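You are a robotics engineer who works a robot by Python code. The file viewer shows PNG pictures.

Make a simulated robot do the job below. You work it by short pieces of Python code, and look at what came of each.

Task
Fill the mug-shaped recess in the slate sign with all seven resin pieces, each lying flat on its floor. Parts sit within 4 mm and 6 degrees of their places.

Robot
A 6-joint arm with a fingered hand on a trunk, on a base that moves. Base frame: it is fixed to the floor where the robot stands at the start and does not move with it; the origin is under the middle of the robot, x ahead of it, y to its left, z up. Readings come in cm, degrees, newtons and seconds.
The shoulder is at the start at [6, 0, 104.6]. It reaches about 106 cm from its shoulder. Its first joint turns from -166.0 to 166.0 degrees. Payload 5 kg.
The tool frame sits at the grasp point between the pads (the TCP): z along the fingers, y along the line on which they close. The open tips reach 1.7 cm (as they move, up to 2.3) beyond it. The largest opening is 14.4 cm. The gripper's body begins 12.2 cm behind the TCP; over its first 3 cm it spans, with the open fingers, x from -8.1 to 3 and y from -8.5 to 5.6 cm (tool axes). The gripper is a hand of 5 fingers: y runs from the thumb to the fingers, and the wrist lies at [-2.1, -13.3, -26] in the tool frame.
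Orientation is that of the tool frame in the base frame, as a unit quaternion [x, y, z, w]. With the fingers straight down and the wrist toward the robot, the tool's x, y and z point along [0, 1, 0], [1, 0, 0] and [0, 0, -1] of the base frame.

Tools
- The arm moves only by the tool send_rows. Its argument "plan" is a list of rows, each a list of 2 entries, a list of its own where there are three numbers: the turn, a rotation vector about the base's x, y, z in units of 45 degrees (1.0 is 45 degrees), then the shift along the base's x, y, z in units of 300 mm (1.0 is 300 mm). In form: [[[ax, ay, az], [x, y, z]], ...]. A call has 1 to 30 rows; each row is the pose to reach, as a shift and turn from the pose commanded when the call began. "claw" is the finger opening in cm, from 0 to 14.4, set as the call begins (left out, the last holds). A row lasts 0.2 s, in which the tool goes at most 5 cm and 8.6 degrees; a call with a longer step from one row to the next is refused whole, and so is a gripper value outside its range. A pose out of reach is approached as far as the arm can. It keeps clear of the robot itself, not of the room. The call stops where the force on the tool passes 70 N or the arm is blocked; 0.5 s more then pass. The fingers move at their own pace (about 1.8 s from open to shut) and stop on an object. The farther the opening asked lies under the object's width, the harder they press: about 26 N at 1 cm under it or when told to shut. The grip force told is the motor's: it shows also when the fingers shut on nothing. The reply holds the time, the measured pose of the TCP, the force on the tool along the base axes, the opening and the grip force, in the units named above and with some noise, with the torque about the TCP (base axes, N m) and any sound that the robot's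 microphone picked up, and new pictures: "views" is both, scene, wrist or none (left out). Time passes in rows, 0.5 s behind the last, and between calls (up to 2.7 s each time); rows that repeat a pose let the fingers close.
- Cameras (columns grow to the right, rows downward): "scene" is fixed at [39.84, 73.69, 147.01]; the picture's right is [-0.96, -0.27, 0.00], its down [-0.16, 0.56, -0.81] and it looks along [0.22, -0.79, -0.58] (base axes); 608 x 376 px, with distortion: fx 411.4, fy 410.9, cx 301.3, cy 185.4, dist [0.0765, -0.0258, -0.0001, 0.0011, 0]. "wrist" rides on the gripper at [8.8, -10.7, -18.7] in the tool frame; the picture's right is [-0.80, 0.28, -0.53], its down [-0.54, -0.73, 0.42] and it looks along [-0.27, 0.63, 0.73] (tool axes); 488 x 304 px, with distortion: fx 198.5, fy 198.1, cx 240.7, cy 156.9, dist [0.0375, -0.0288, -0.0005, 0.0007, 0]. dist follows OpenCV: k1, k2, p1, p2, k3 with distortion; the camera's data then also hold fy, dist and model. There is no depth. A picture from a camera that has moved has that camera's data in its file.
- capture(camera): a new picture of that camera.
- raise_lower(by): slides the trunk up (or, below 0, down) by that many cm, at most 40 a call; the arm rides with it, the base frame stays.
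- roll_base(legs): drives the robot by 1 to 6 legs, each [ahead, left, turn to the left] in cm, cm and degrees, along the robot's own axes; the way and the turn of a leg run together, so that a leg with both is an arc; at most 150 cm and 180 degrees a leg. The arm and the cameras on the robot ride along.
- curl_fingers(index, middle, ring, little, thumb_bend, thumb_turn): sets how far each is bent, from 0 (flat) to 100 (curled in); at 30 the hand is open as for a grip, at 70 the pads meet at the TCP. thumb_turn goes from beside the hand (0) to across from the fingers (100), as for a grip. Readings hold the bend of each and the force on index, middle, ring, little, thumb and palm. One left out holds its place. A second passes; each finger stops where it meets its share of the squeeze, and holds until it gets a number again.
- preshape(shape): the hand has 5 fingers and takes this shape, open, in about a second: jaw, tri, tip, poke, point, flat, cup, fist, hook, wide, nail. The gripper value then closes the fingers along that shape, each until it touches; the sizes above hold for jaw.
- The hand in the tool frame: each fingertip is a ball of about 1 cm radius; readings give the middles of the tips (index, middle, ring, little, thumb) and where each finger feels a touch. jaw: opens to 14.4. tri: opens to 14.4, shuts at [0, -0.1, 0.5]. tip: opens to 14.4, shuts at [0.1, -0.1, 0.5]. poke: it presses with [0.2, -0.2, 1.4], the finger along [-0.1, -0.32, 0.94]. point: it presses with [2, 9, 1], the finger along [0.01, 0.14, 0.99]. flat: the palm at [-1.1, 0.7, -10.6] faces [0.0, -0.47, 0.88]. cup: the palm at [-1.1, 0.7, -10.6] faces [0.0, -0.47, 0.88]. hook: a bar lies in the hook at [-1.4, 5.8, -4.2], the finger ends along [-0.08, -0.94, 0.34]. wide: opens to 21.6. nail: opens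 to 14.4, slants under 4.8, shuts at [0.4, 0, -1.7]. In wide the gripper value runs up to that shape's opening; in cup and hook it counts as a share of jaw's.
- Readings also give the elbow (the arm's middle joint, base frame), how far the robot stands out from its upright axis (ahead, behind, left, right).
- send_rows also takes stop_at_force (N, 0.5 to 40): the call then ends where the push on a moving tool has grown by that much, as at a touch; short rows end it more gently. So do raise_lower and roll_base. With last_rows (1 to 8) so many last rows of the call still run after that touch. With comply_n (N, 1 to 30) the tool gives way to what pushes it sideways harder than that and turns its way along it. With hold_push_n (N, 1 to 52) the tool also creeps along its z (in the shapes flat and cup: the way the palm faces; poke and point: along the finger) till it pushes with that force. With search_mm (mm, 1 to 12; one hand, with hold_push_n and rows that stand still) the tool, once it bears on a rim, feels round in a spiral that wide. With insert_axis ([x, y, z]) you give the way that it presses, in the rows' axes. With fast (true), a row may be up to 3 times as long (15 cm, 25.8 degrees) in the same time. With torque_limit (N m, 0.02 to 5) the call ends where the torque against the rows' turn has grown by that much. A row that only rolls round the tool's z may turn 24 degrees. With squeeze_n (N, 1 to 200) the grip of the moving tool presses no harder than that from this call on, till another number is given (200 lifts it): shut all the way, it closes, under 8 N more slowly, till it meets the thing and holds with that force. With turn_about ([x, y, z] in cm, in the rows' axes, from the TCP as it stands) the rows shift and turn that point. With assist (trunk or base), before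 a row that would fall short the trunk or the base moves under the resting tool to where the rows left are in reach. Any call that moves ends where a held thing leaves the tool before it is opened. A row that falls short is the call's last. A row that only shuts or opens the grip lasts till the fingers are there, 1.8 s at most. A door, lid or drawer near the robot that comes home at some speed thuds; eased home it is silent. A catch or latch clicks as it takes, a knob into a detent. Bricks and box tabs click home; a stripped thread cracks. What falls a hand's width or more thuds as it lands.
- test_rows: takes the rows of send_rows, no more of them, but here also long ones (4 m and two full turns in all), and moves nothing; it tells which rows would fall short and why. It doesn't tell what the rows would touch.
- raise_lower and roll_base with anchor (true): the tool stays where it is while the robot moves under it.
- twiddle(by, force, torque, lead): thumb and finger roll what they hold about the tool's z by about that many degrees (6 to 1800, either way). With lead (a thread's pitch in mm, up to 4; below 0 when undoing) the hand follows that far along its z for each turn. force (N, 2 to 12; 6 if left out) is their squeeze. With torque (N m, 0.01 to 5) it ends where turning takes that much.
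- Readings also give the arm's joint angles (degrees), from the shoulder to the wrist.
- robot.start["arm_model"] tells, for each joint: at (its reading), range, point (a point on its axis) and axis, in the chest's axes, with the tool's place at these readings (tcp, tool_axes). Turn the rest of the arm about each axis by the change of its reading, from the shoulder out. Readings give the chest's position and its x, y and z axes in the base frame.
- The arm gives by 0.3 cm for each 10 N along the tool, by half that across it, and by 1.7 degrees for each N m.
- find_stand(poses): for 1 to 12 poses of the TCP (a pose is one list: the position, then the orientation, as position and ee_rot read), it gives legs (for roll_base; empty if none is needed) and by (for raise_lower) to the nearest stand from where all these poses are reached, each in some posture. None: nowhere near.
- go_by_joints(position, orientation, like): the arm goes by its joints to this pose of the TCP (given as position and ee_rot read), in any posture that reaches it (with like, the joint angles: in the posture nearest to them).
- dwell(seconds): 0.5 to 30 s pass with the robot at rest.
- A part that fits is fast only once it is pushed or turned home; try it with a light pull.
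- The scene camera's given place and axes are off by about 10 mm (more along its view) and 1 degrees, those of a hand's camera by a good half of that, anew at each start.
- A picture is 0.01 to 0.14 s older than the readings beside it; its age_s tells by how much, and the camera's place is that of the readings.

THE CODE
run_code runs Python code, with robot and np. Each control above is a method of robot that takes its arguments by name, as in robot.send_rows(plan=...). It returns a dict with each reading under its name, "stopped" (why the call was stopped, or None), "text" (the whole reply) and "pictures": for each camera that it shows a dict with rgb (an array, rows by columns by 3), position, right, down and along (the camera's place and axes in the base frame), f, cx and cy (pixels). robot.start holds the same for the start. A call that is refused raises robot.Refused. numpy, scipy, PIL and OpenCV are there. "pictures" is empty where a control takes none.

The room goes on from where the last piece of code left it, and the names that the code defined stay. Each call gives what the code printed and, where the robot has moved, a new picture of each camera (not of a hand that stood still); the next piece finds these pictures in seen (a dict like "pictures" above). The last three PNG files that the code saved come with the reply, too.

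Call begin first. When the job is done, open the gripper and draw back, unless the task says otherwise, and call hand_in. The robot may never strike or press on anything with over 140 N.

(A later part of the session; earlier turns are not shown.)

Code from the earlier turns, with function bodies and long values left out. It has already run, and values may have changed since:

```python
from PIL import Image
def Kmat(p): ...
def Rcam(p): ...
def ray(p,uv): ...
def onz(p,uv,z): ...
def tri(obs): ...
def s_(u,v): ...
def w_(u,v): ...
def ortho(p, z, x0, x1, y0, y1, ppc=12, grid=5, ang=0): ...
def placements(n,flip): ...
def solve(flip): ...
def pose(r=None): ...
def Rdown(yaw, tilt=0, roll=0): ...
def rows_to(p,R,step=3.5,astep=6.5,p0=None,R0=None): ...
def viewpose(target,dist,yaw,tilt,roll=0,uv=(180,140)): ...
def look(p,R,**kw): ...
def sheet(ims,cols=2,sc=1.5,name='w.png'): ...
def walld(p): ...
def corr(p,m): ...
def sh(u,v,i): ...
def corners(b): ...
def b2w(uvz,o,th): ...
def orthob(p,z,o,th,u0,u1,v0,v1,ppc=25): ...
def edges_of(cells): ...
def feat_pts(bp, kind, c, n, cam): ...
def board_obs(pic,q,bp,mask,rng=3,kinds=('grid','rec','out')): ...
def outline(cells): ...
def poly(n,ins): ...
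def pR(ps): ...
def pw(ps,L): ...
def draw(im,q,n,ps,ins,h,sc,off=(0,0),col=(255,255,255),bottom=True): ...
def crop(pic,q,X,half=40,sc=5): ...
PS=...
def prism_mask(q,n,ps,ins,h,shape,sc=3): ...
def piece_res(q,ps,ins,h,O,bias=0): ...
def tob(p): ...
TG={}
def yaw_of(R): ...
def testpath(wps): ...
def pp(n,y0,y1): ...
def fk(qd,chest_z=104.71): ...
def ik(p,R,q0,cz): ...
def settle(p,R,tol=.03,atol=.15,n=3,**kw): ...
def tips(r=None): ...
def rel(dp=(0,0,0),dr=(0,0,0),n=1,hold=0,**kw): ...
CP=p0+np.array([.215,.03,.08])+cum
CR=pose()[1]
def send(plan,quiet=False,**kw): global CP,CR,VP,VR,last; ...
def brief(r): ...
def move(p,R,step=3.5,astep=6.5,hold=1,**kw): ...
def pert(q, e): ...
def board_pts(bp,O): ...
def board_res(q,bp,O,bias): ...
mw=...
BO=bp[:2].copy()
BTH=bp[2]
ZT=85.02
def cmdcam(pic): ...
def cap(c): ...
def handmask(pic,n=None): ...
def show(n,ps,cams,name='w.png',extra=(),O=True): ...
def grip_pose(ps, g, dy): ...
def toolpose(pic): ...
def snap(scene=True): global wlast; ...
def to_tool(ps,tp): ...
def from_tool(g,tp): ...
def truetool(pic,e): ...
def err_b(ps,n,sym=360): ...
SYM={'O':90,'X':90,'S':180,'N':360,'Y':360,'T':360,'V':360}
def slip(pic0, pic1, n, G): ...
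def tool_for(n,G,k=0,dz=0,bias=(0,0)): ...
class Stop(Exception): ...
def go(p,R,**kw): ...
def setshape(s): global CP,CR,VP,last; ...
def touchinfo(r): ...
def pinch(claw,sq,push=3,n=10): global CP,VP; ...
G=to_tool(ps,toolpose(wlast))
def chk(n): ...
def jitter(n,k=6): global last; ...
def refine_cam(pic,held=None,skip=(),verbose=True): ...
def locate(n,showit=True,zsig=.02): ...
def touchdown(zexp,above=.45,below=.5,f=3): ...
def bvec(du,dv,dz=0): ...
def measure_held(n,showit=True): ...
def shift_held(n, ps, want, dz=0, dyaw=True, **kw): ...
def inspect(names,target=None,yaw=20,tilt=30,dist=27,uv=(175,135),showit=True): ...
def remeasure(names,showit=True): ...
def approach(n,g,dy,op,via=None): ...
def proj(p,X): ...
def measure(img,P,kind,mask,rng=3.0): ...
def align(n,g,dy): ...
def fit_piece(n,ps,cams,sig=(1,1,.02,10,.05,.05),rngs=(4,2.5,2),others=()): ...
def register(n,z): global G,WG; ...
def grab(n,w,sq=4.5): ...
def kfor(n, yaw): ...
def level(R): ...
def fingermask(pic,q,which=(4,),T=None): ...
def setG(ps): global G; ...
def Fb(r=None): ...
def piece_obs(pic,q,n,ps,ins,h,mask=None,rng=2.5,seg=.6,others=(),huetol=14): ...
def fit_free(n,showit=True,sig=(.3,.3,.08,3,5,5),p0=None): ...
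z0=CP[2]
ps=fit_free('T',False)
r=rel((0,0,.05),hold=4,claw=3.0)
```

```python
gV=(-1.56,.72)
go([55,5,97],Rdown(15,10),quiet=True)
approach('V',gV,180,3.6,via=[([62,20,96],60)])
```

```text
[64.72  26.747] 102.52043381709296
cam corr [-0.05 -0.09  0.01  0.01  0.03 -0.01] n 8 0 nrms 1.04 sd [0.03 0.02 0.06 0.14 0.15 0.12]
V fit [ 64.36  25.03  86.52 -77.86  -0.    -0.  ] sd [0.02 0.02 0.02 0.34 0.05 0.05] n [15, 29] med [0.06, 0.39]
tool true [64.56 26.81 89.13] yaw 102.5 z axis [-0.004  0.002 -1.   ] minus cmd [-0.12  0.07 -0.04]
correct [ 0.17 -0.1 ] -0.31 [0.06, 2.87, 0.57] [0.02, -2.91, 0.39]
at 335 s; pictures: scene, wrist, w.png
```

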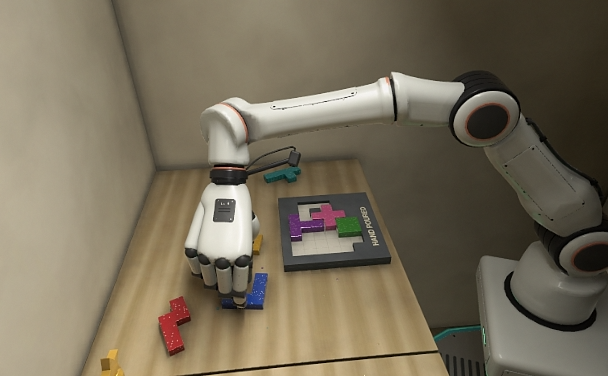

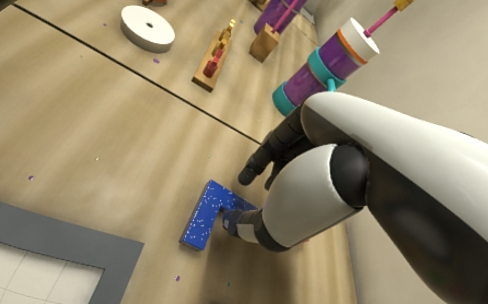

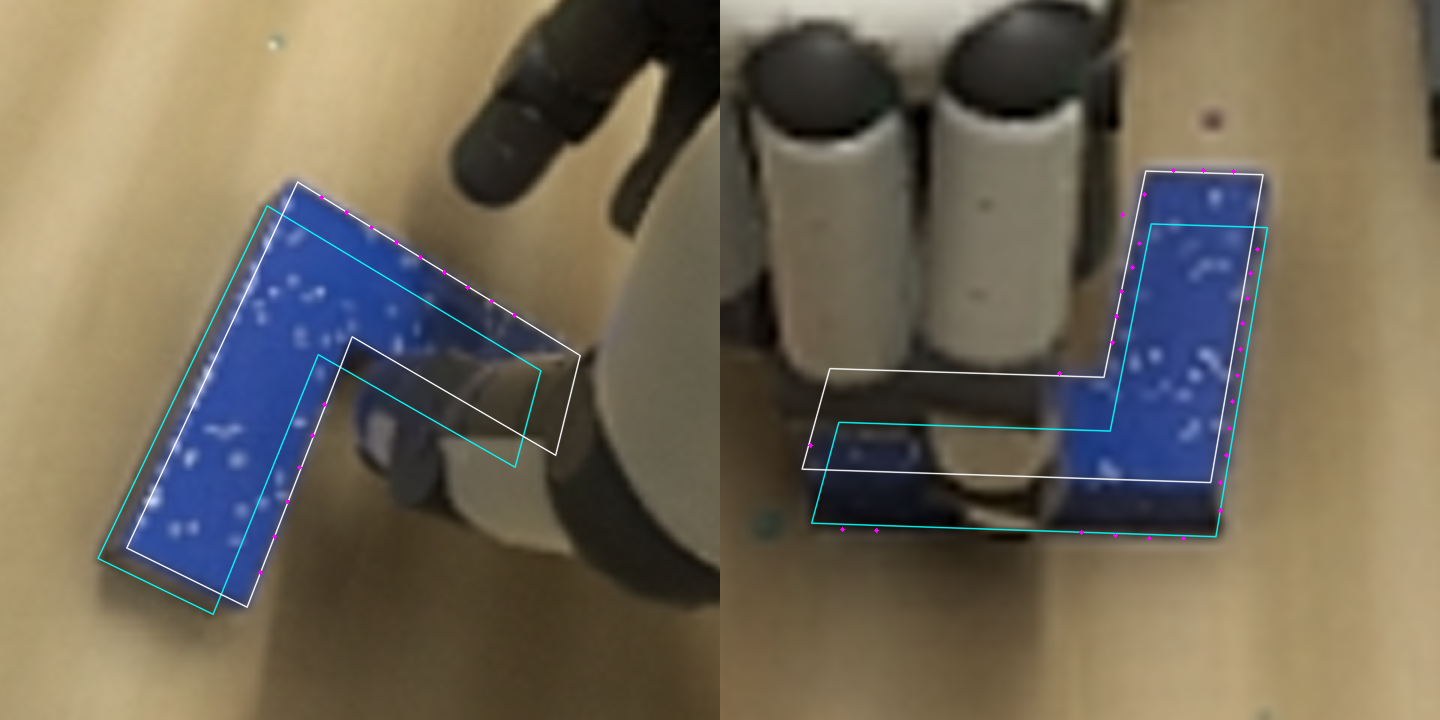

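```python
CUR='V';grab('V',2.35,5.5)
```

```text
t 338.8 p [64.98 26.65 86.77] cmd [64.83 26.62 86.77] yaw 102.4/102.3 F [0.9, -0.5, 1.7] open 3.44 gf 0.0 ff 1.8 0.0 stop stopped in row 10: the force on the tool changed by as much  
contact at 86.77, expected 86.74 [[0.39, 2.97, 1.76], None, None, None, None] [1.8, 0.0, 0.0, 0.0, 0.0, 0.0]
t 341.5 p [64.84 26.68 86.84] cmd [64.83 26.62 86.77] yaw 102.4/102.3 F [0.13, -0.05, 2.39] open 2.05 gf 5.2 ff 8.4 5.5 stop  
   tool z 86.72 (read 86.84) tips [[0.1, 1.94, 0.63], [0.06, -2.28, 0.44]] tip heights [1.079 1.254] touch [[0.2, 1.46, 0.98], None, None, None, [-0.01, -1.36, 0.29]] F [0.13, -0.05, 2.39] [8.4, 0.0, 0.0, 0.1, 5.5, 0.0]
cam corr [-0.03 -0.11 -0.07  0.07 -0.02 -0.02] n 7 0 nrms 1.14 sd [0.03 0.02 0.08 0.16 0.15 0.12]
V fit [ 64.41  24.83  86.52 -76.22  -0.02  -0.  ] sd [0.03 0.04 0.02 0.55 0.1  0.1 ] n [24] med [0.22]
V fit [ 64.34  24.75  86.52 -77.68  -0.    -0.  ] sd [0.04 0.02 0.02 0.55 0.1  0.1 ] n [13] med [0.08]
G [ 0.879 -1.825  0.122]
t 342.6 p [64.93 26.64 87.53] cmd [64.85 26.63 87.66] yaw 102.5/102.3 F [-0.43, 0.34, -0.27] open 2.05 gf 5.7 ff 5.3 5.3 stop  
slip px [-0.02 -0.01 -0.19] ncc 0.93
    2.05 5.7 [0.1, 1.94, 0.63] [0.06, -2.28, 0.44] [[0.09, 1.09, 0.59], None, None, None, [0.0, -1.42, 0.37]]
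at 343 s; pictures: scene, wrist, w.png
```

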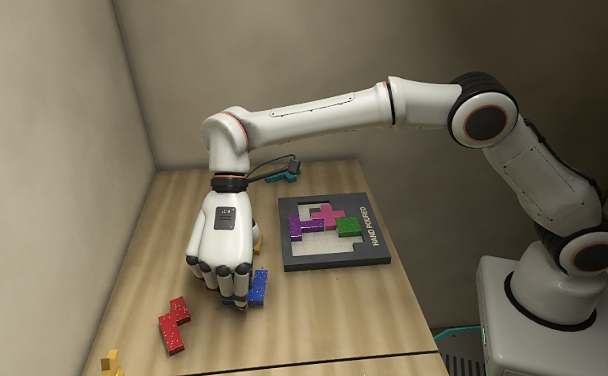

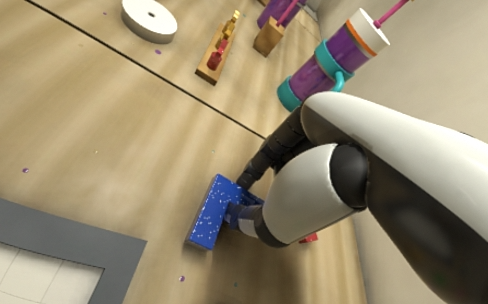

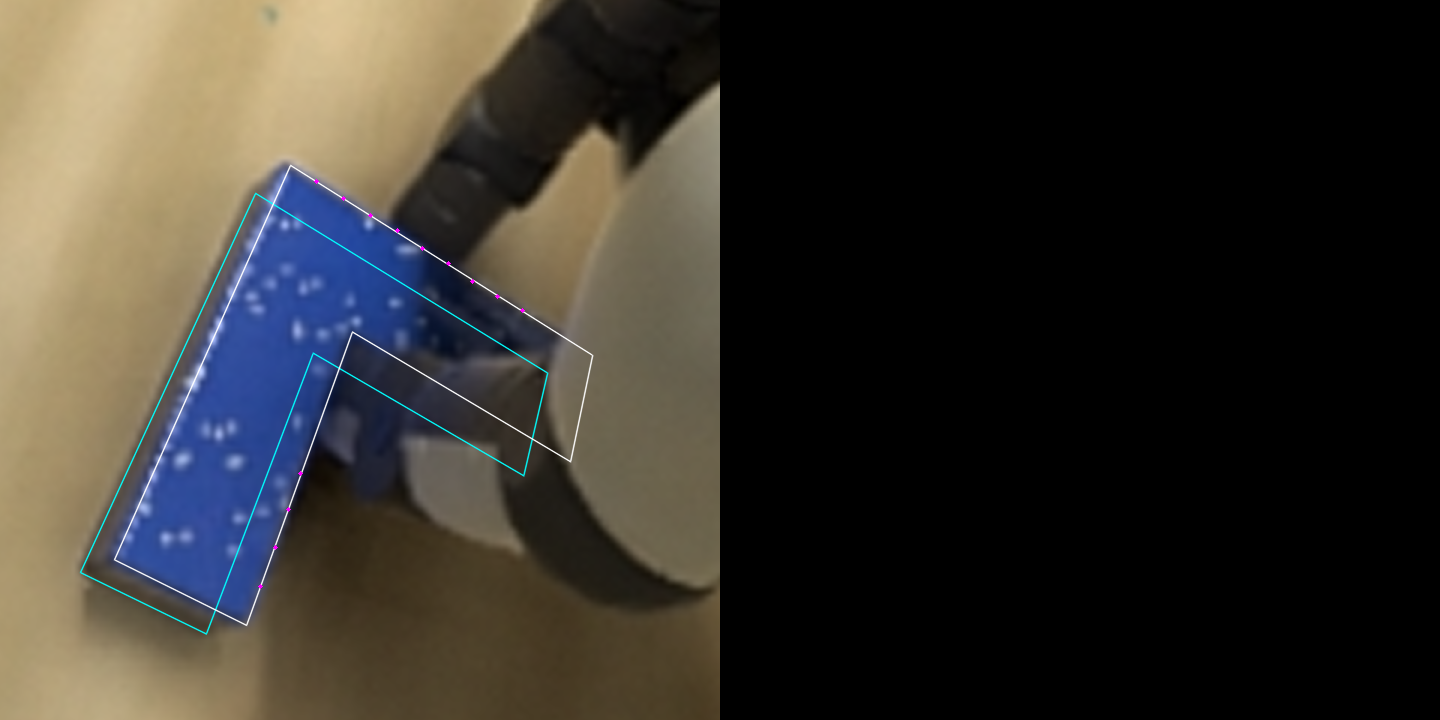

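```python
print('tumbler',onz(corr(wlast,mw),(290,100),ZT))
go([58,27,CP[2]],Rdown(75),step=1.5,astep=4,quiet=True)
go([56,25,CP[2]],Rdown(-10),step=1.5,astep=5,quiet=True);chk('V')
go([56,24,90.7],Rdown(-20),step=1,astep=4,quiet=True)
p,R=tool_for('V',G,0,2.3,(0,0));print(p,yaw_of(R))
go(p,level(R),step=1.8,astep=4,hold=2);M=measure_held('V',False);ps=fit_free('V')
```

```text
tumbler [[63.723 56.271 85.02 ]]
slip px [-0.69 -0.67  0.81] ncc 0.75
    2.05 5.4 [0.1, 1.94, 0.63] [0.1, -2.29, 0.41] [[0.13, 1.12, 0.57], None, None, None, [0.07, -1.37, 0.42]]
[59.215 -3.819 90.322] -68.94393669840319
t 354.3 p [59.21 -3.9  90.17] cmd [59.21 -3.87 90.23] yaw -69.3/-69.1 F [0.01, -0.15, -0.58] open 2.05 gf 5.4 ff 5.5 5.4 stop  
cam corr [-0.03  0.01 -0.04 -0.01  0.03 -0.03] n 1 31 nrms 0.21 sd [0.04 0.03 0.05 0.12 0.14 0.1 ]
slip px [-0.8  -0.56  0.41] ncc 0.62
held err (u,v,z,yaw,rx,ry) [-0.03 -0.12  2.22 -0.3   0.24  0.34] tool-cmd [-0.13  0.03  0.01]
 wrist [0.02 0.17 2.22 2.17 0.22 0.36] 10  scene [-0.31 -0.03  2.22  0.04  0.23  0.39] 20  both  [ 0.15 -0.    2.04  0.2   0.1   3.24]
cam corr [-0.03  0.01 -0.04 -0.    0.04 -0.04] n 1 31 nrms 0.19 sd [0.04 0.03 0.05 0.12 0.14 0.1 ]
V fit [ 59.4   -1.84  90.01 111.08  -0.62   2.98] sd [0.02 0.05 0.06 0.38 0.66 0.87] n [11, 24] med [0.09, 0.13]
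 rigid [-0.03 -0.12  2.22 -0.3 ]  fit [0.04 0.01 2.11 0.09] tilt about u -3.0, v 0.5
at 354 s; pictures: scene, wrist, w.png
```

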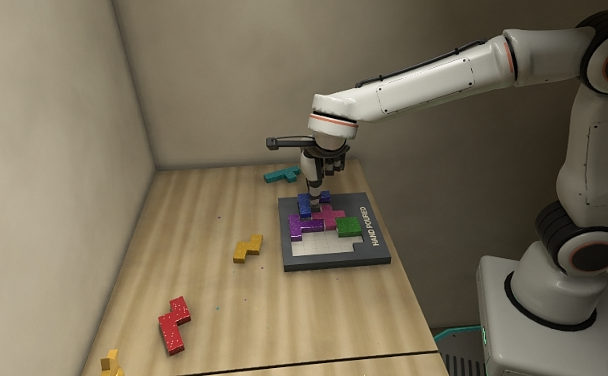

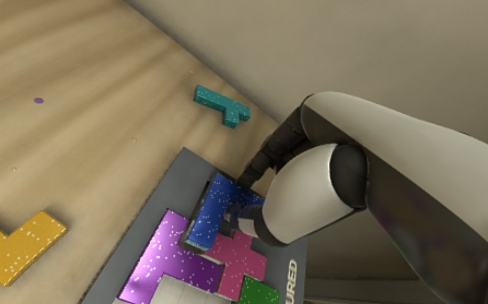

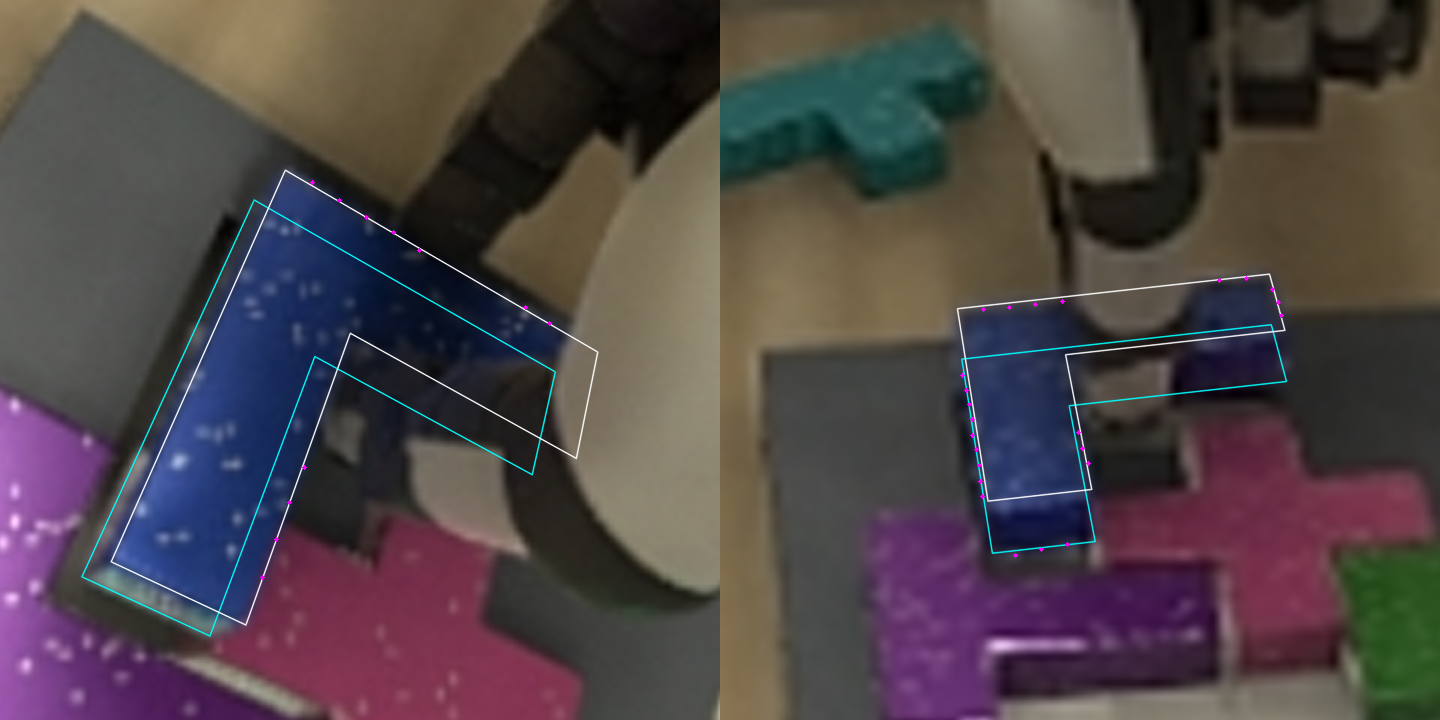

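```python
setG(ps)
r=shift_held('V',ps,(0.0,0.07,0),step=.5,quiet=True);z0=CP[2]
r=move(CP+[0,0,-1.6],CR,step=.09,hold=0,stop_at_force=2);print('went down',z0-CP[2],r.get('touch'))
r=rel(hold=3,quiet=True);print(Fb());ps=fit_free('V')
```

```text
G [ 1.007 -1.756  0.229]
t 358.7 p [59.21 -3.72 89.03] cmd [59.25 -3.81 89.03] yaw -69.3/-69.1 F [0.4, -0.1, 0.2] open 2.12 gf 5.7 ff 6.0 5.5 stop stopped in row 17: the force on the tool changed by as much  
went down 1.1963155513744113 [[0.1, 1.17, 0.64], None, None, None, [0.0, -1.44, 0.34]]
[-0.24  0.2  -0.47]
cam corr [-0.04  0.09  0.08 -0.06 -0.01  0.02] n 2 32 nrms 0.28 sd [0.04 0.02 0.04 0.12 0.13 0.1 ]
V fit [ 59.26  -1.64  88.83 112.63  -3.93   1.15] sd [0.04 0.07 0.06 0.62 1.74 1.74] n [12, 17] med [0.14, 0.21]
 rigid [-0.08  0.11  0.91  0.08]  fit [-0.19 -0.06  0.94  1.64] tilt about u -2.5, v -3.3
at 360 s; pictures: scene, wrist, w.png
```

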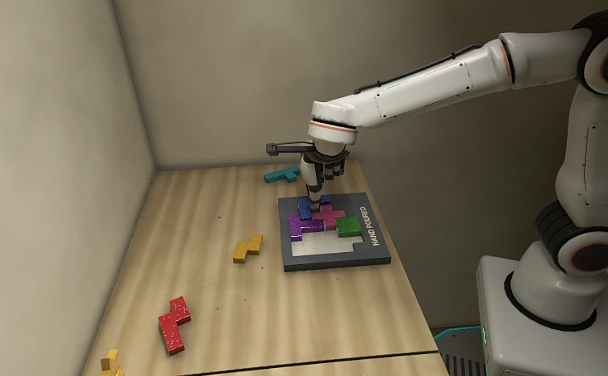

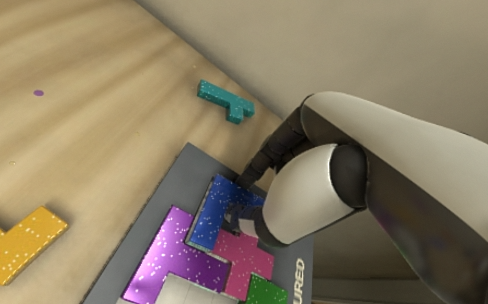

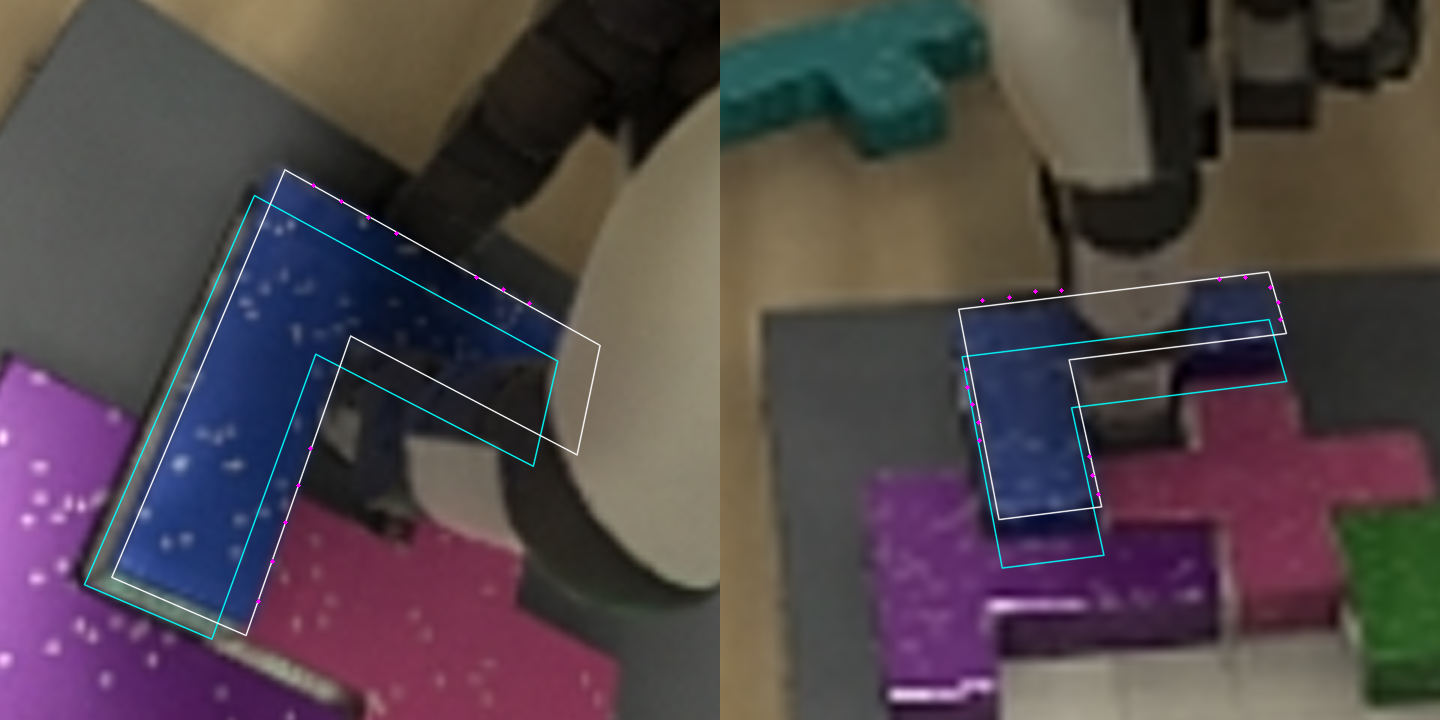

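```python
WG=wlast
r=rel(bvec(.04,-.02),hold=1,quiet=True)
for i in range(5):
    r=rel((0,0,-.07),hold=4,quiet=True);F=Fb();print('down',i,F,r['finger forces'],r.get('touch'));snap(False);slip(WG,wlast,'V',G)
    if F[2]>1.0 or np.hypot(F[0],F[1])>1.5:break
q,e=refine_cam(wlast,('V',ps));p0=from_tool(G,truetool(wlast,e));print(err_b(p0,'V'))
im,off=crop(wlast,q,p0[:3],50,12);Image.fromarray(np.clip((im/255.)**.6*255,0,255).astype(np.uint8)).save('raw.png')
```

```text
down 0 [-0.42  0.87  1.96] [8.3, 0.0, 0.1, 0.0, 5.7, 0.1] [[0.22, 1.44, 1.06], None, None, None, [0.16, -1.4, 0.36]]
slip px [-0.86 -0.87  2.04] ncc 0.86
cam corr [ 0.01  0.12  0.14 -0.09 -0.03  0.02] n 2 32 nrms 0.36 sd [0.04 0.02 0.05 0.12 0.14 0.1 ]
[-0.054  0.113  0.95   0.176 -0.753  2.848]
at 361 s; pictures: scene, wrist, raw.png
```

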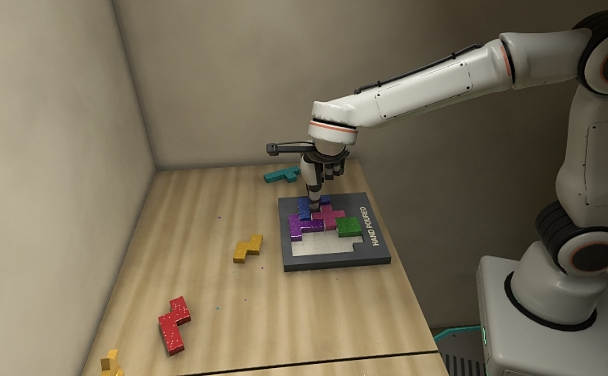

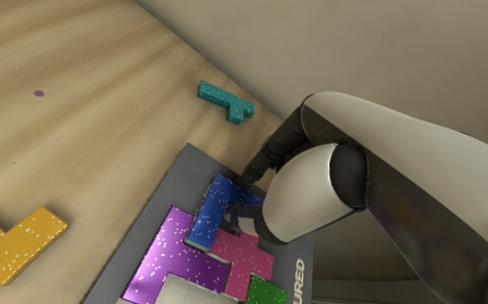

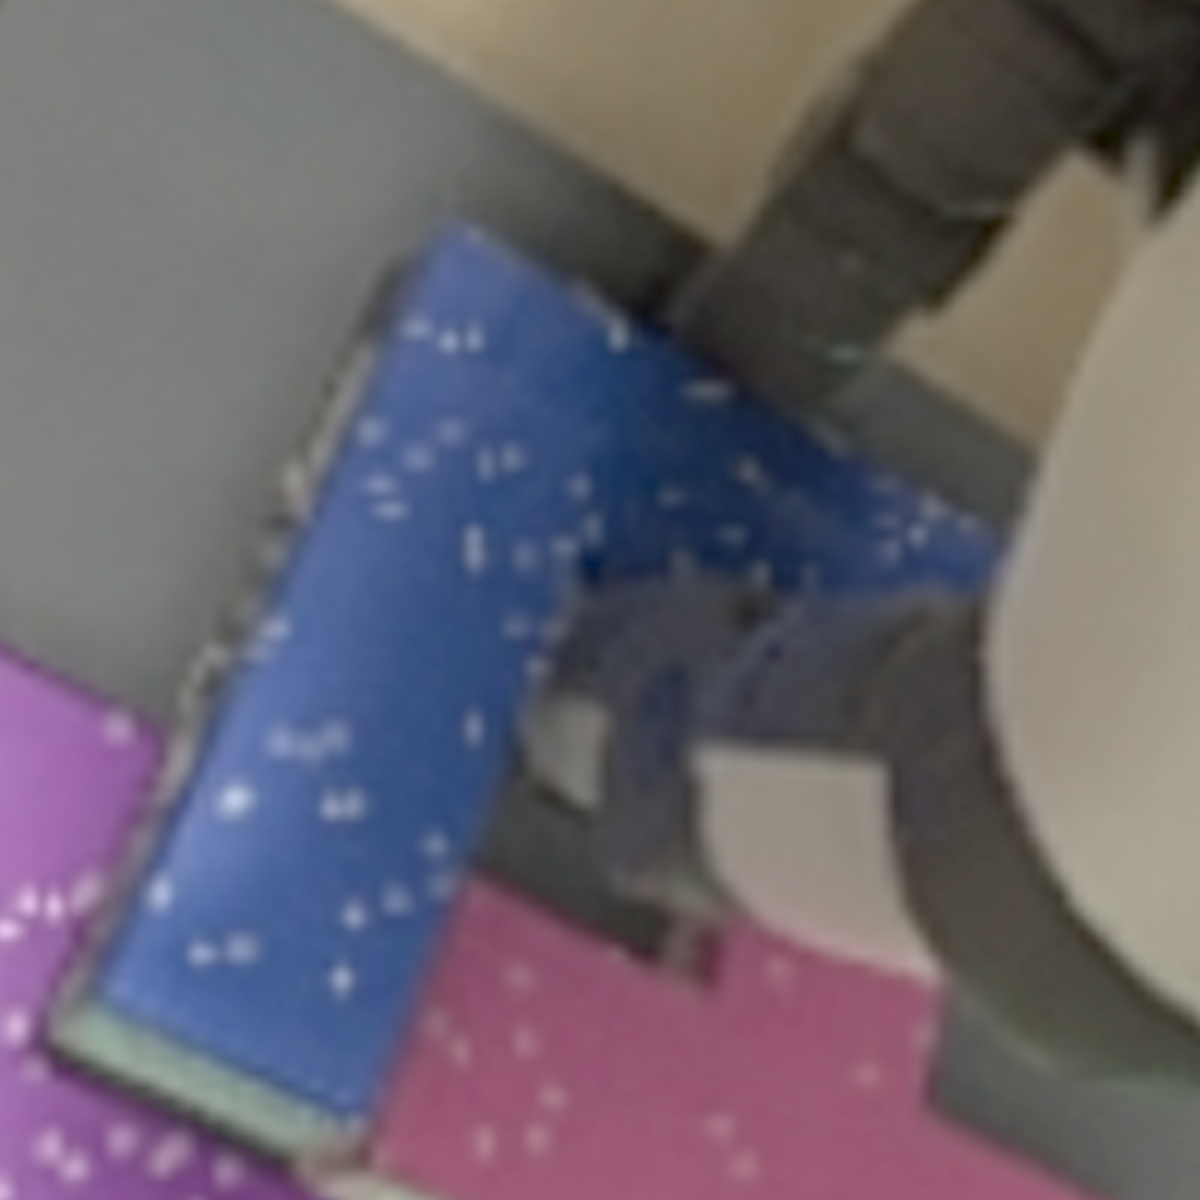

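```python
r=rel((0,0,.09),hold=4,quiet=True);print(Fb());snap(False);slip(WG,wlast,'V',G)
ps=fit_free('V',False)
r=rel(hold=4,claw=2.9);print(Fb(),r.get('touch'))
go(CP+[0,0,2.5],CR,step=.5,quiet=True);go(CP+[0,0,3],CR,quiet=True)
PS['V']=list(TG['V'])
cams=inspect(['V','T','X'],target=[*b2w([12,9,0],BO,BTH)[0][:2],87],yaw=-30,tilt=20)
```

```text
[-0.86 -0.07  0.08]
slip px [-0.6  -0.65  1.18] ncc 0.88
cam corr [-0.09  0.07  0.08 -0.03  0.02  0.04] n 2 32 nrms 0.31 sd [0.04 0.02 0.04 0.11 0.13 0.1 ]
V fit [ 59.31  -1.69  88.84 111.9   -4.49   0.34] sd [0.04 0.06 0.06 0.6  1.58 1.49] n [12, 18] med [0.11, 0.17]
 rigid [-0.01  0.08  0.95  0.12]  fit [-0.13 -0.02  0.94  0.91] tilt about u -1.9, v -4.1
t 364.3 p [59.26 -3.81 89.08] cmd [59.25 -3.85 89.05] yaw -69.3/-69.1 F [-0.23, 0.48, 0.09] open 2.55 gf 0.1 ff 0.0 0.1 stop  
[-0.53 -0.04  0.09] None
cam corr [-0.08 -0.03 -0.02 -0.03 -0.09  0.  ] n 54 39 nrms 0.46 sd [0.02 0.01 0.02 0.06 0.07 0.03]
V flat [ 0.07 -0.04  0.02  0.03 -0.   -0.  ] [22, 22] [np.float64(0.07), np.float64(0.25)] free [ 0.01 -0.08  0.14  0.26  0.56 -0.03]
T flat [-0.18  0.06  0.04 -0.1  -0.01 -0.  ] [30, 35] [np.float64(0.15), np.float64(0.41)] free [-0.21  0.    0.15 -0.19 -0.89 -0.67]
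X flat [ 0.07 -0.06  0.01  0.94 -0.   -0.  ] [14, 18] [np.float64(0.06), np.float64(0.22)] free [ 0.01 -0.07  0.1   1.04 -0.27 -1.69]
at 369 s; pictures: scene, wrist, raw.png, w.png
```

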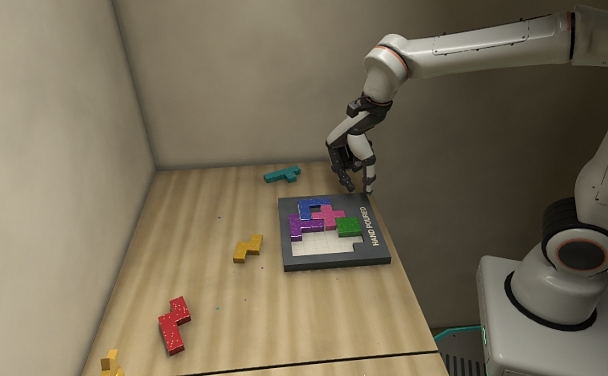

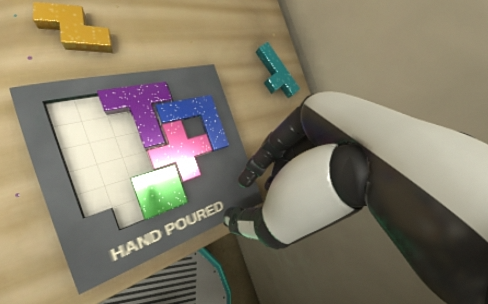

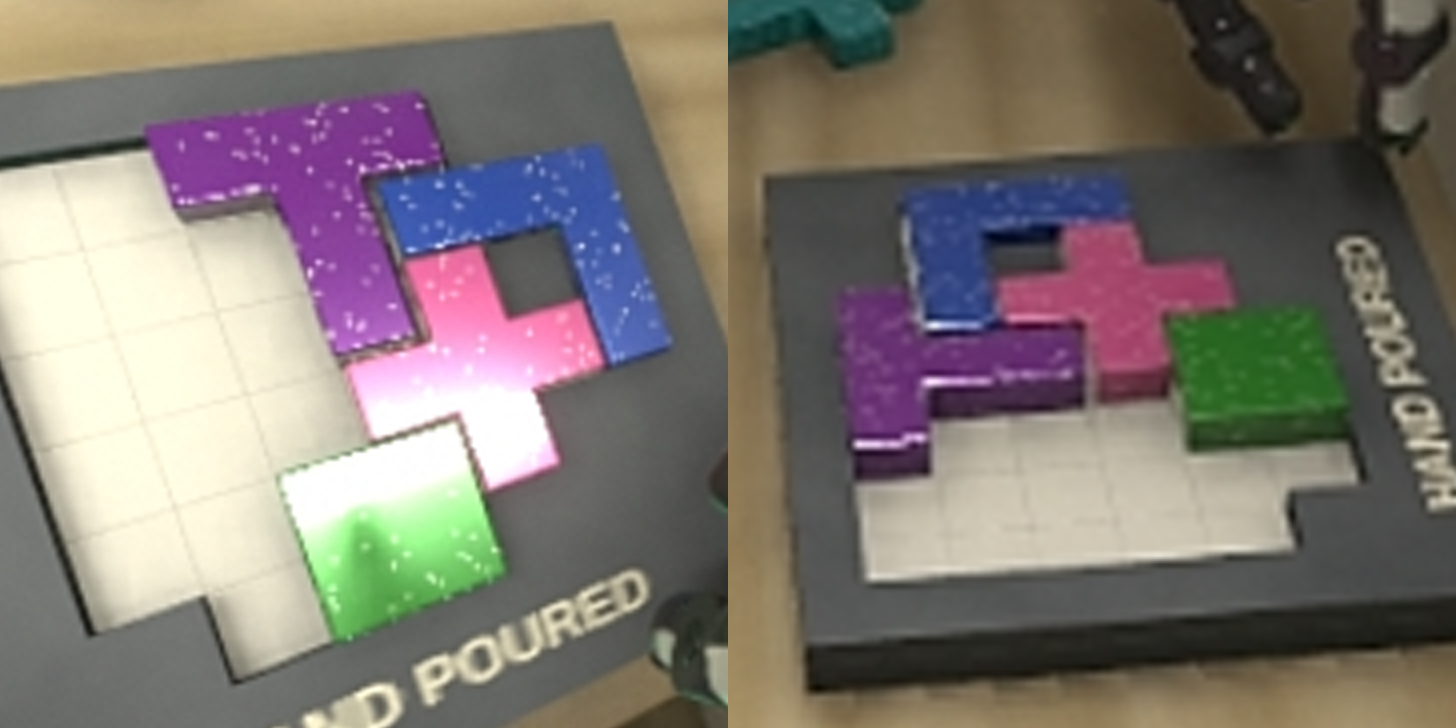

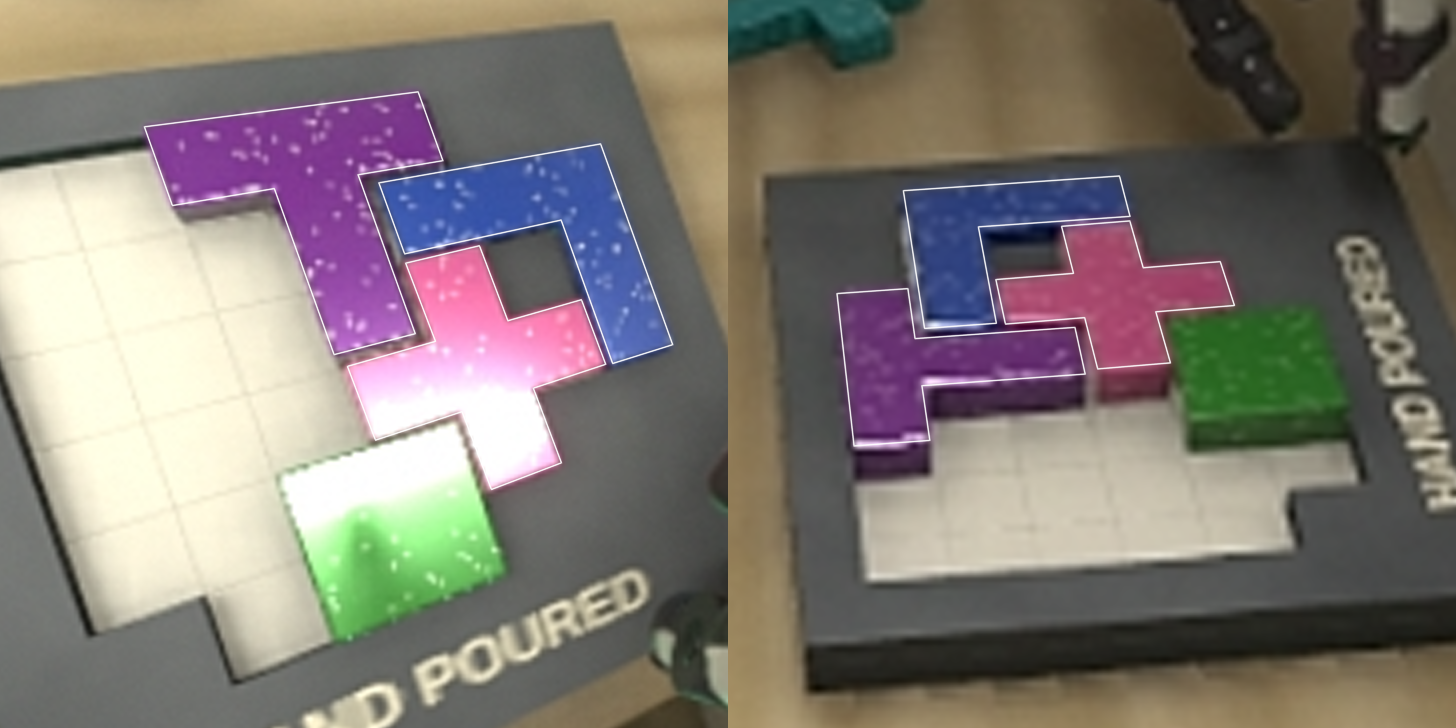

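```python
go([58,5,97],Rdown(0,10),quiet=True)
approach('S',(0,0),90,6.2)
CUR='S';grab('S',4.95,4.5)
```

```text
[69.313 13.287] 10.69543558689827
cam corr [-0.01  0.05  0.13 -0.05 -0.11  0.08] n 10 45 nrms 0.4 sd [0.01 0.03 0.02 0.06 0.16 0.06]
S fit [ 69.33  13.29  86.53 -79.06   0.    -0.  ] sd [0.02 0.02 0.02 0.35 0.05 0.05] n [14, 30] med [0.04, 0.1]
tool true [69.36 13.32 89.13] yaw 10.8 z axis [-0.002 -0.002 -1.   ] minus cmd [ 0.03  0.05 -0.08]
correct [-0.04 -0.03] 0.15 [0.04, 4.11, 0.57] [0.03, -4.16, 0.51]
t 378.4 p [69.38 13.38 86.73] cmd [69.28 13.25 86.73] yaw 10.9/10.9 F [0.1, 0.1, 0.4] open 6.04 gf 0.0 ff 0.7 0.0 stop stopped in row 9: the force on the tool changed by as much a 
contact at 86.73, expected 86.74 [[0.53, 4.36, 1.73], None, None, None, None] [0.7, 0.0, 0.0, 0.0, 0.0, 0.0]
t 381.5 p [69.35 13.38 86.69] cmd [69.28 13.25 86.73] yaw 10.9/10.9 F [-0.14, -0.44, 2.88] open 5.0 gf 4.4 ff 5.2 5.4 stop  
   tool z 86.63 (read 86.69) tips [[0.06, 3.45, 0.53], [0.01, -3.39, 0.36]] tip heights [1.068 1.257] touch [[0.11, 2.96, 0.92], None, None, None, [0.18, -2.94, 0.81]] F [-0.14, -0.44, 2.88] [5.2, 0.0, 0.0, 0.1, 5.4, 0.0]
cam corr [-0.19 -0.03  0.08 -0.09 -0.08 -0.1 ] n 10 43 nrms 0.48 sd [0.01 0.03 0.02 0.06 0.15 0.05]
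S fit [ 69.45  13.3   86.52 -79.2    0.01  -0.01] sd [0.03 0.04 0.02 0.64 0.1  0.1 ] n [26] med [0.12]
S fit [ 69.47  13.31  86.52 -78.45   0.    -0.01] sd [0.03 0.03 0.02 0.6  0.1  0.1 ] n [14] med [0.09]
G [-0.017  0.161  0.184]
t 382.6 p [69.42 13.28 87.49] cmd [69.31 13.26 87.57] yaw 10.9/10.9 F [0.32, 0.19, -0.16] open 5.0 gf 4.0 ff 3.6 3.6 stop  
slip px [-0.08  0.08  0.04] ncc 0.97
    5.0 4.0 [0.06, 3.45, 0.53] [0.01, -3.39, 0.36] [[0.0, 2.79, 0.54], None, None, None, [-0.02, -2.44, 0.38]]
at 383 s; pictures: scene, wrist, w.png
```

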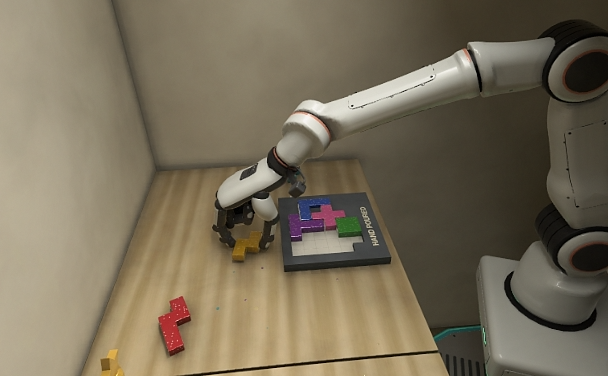

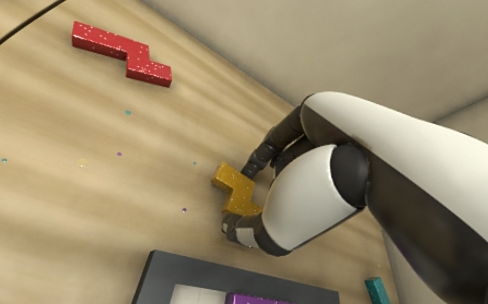

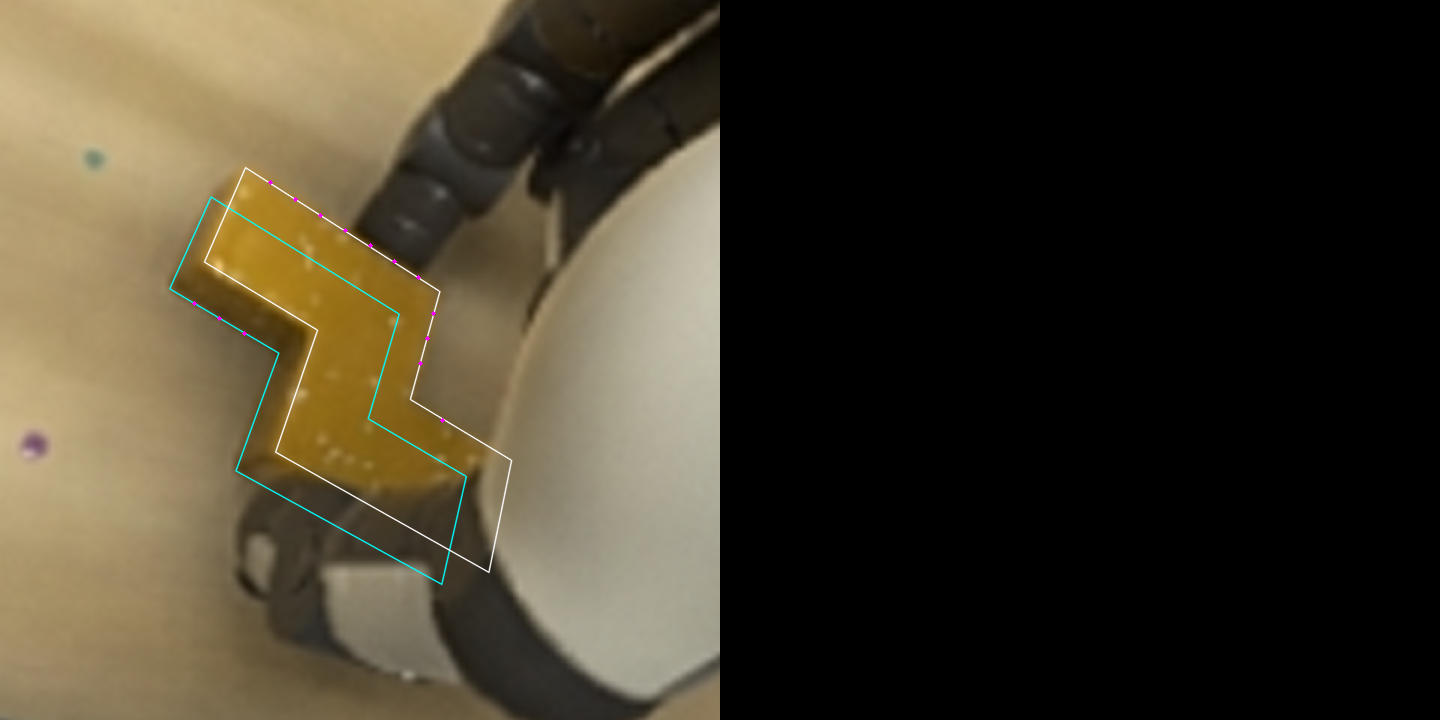

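```python
go(CP+[0,0,2.6],CR,step=.8,quiet=True)
k=kfor('S',21);p,R=tool_for('S',G,k,2.1,(-.55,-.1));print(k,p,yaw_of(R))
go(p,level(R),step=1.2,astep=2.5,hold=1,quiet=True)
r=move(CP+[0,0,-.95],CR,step=.15,hold=2,stop_at_force=2);M=measure_held('S')
```

```text
0 [57.505 10.343 90.177] 20.23134298563269
t 388.4 p [57.51 10.34 89.25] cmd [57.46 10.34 89.26] yaw 20.1/20.2 F [-0.22, 0.1, -0.75] open 5.0 gf 4.3 ff 3.5 3.7 stop  
cam corr [-0.08  0.   -0.    0.01 -0.17 -0.04] n 13 66 nrms 0.36 sd [0.01 0.01 0.03 0.03 0.11 0.05]
slip px [-0.25  0.17 -0.21] ncc 0.86
held err (u,v,z,yaw,rx,ry) [-0.6  -0.14  1.15 -0.17  0.14 -0.16] tool-cmd [-0.01  0.04 -0.03]
 wrist [-0.59 -0.12  1.15 -1.07  0.14 -0.16] 11  scene [-0.55 -0.22  1.15 -1.55  0.14 -0.15] 20  both  [-0.65 -0.2   1.25 -1.11  0.28 -0.37]
at 388 s; pictures: scene, wrist, w.png
```

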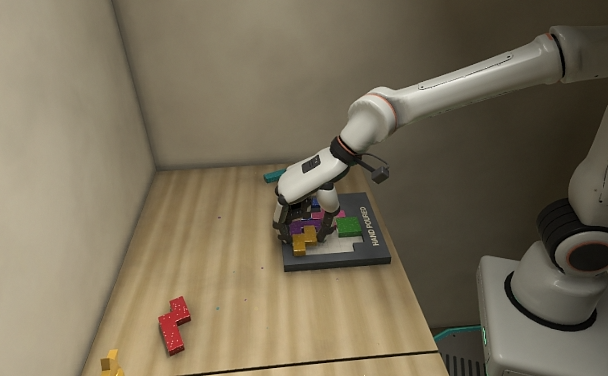

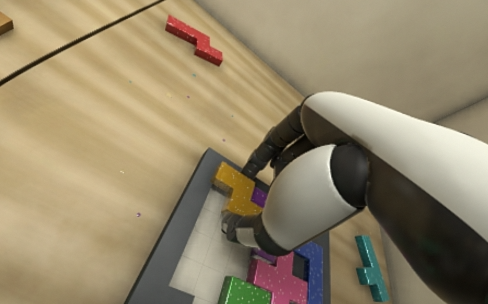

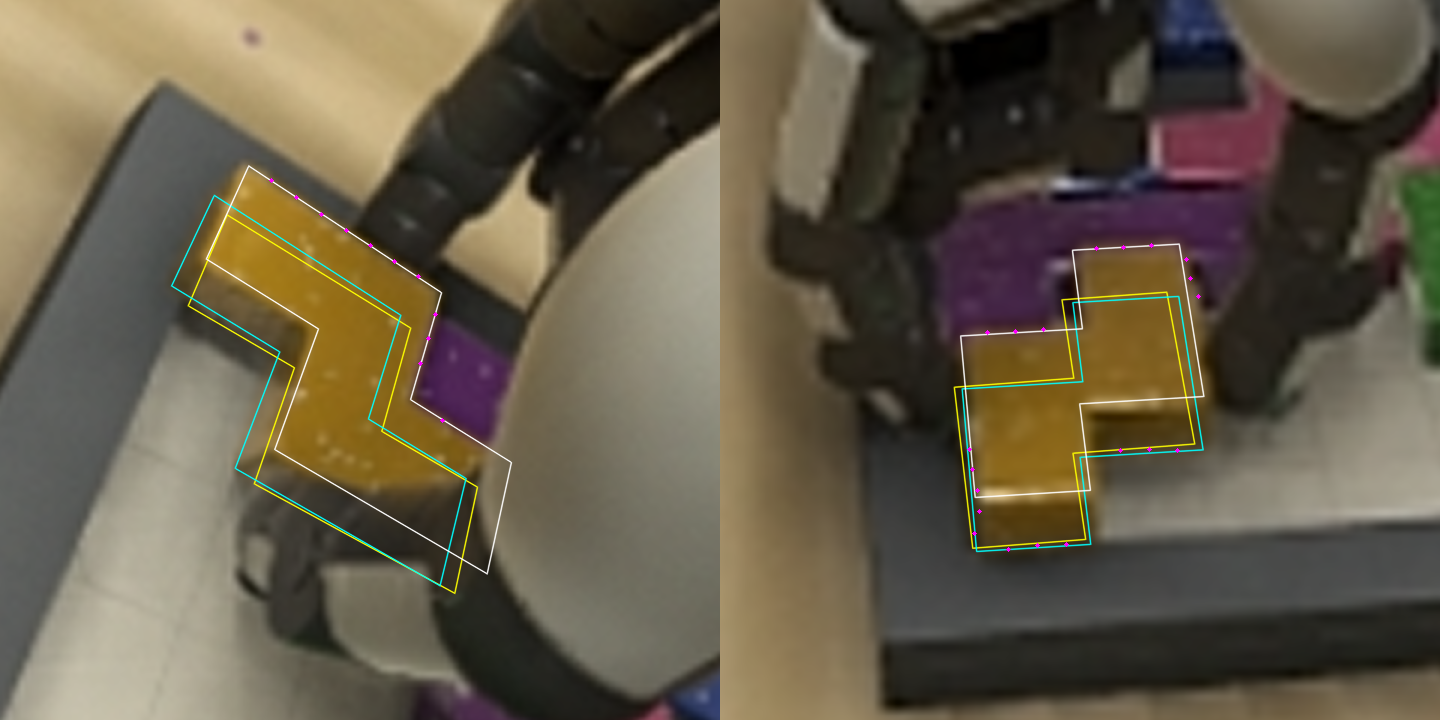

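```python
r=rel(bvec(.3,.03,-.13),(0,0,.8),n=3,hold=2,quiet=True);u=-.3;print(Fb())
for i in range(8):
    r=rel(bvec(.09,0),hold=3,quiet=True);F=Fb();u+=.09;print(round(u,2),F)
    if F[0]<-1.0 or u>.36:break
r=rel(bvec(.1-u,0),n=2,hold=2,quiet=True)
PS['T'][:2]=np.array(PS['T'][:2])+bvec(.22,0)[:2]
M=measure_held('S')
```

```text
[-0.46  0.13  0.1 ]
-0.21 [-0.25 -0.04 -0.35]
-0.12 [-0.06  0.66 -0.64]
-0.03 [-0.05  0.04 -0.55]
0.06 [-0.13  0.05 -0.27]
0.15 [-0.07 -0.25  0.08]
0.24 [ 0.11  0.16 -0.45]
0.33 [-0.92  0.08 -0.36]
0.42 [-1.84 -0.04 -0.19]
cam corr [ 0.02  0.14  0.11  0.01 -0.18 -0.07] n 15 69 nrms 0.39 sd [0.01 0.01 0.03 0.03 0.1  0.04]
slip px [-0.43  0.05  0.14] ncc 0.85
held err (u,v,z,yaw,rx,ry) [ 0.09 -0.15  1.04  0.36  0.08 -0.11] tool-cmd [-0.04  0.03  0.01]
 wrist [ 0.05 -0.13  1.04 -1.3   0.08 -0.11] 11  scene [ 0.03 -0.22  1.04 -0.38  0.03 -0.1 ] 20  both  [ 0.   -0.17  1.1  -1.47 -0.24  0.33]
at 398 s; pictures: scene, wrist, w.png
```

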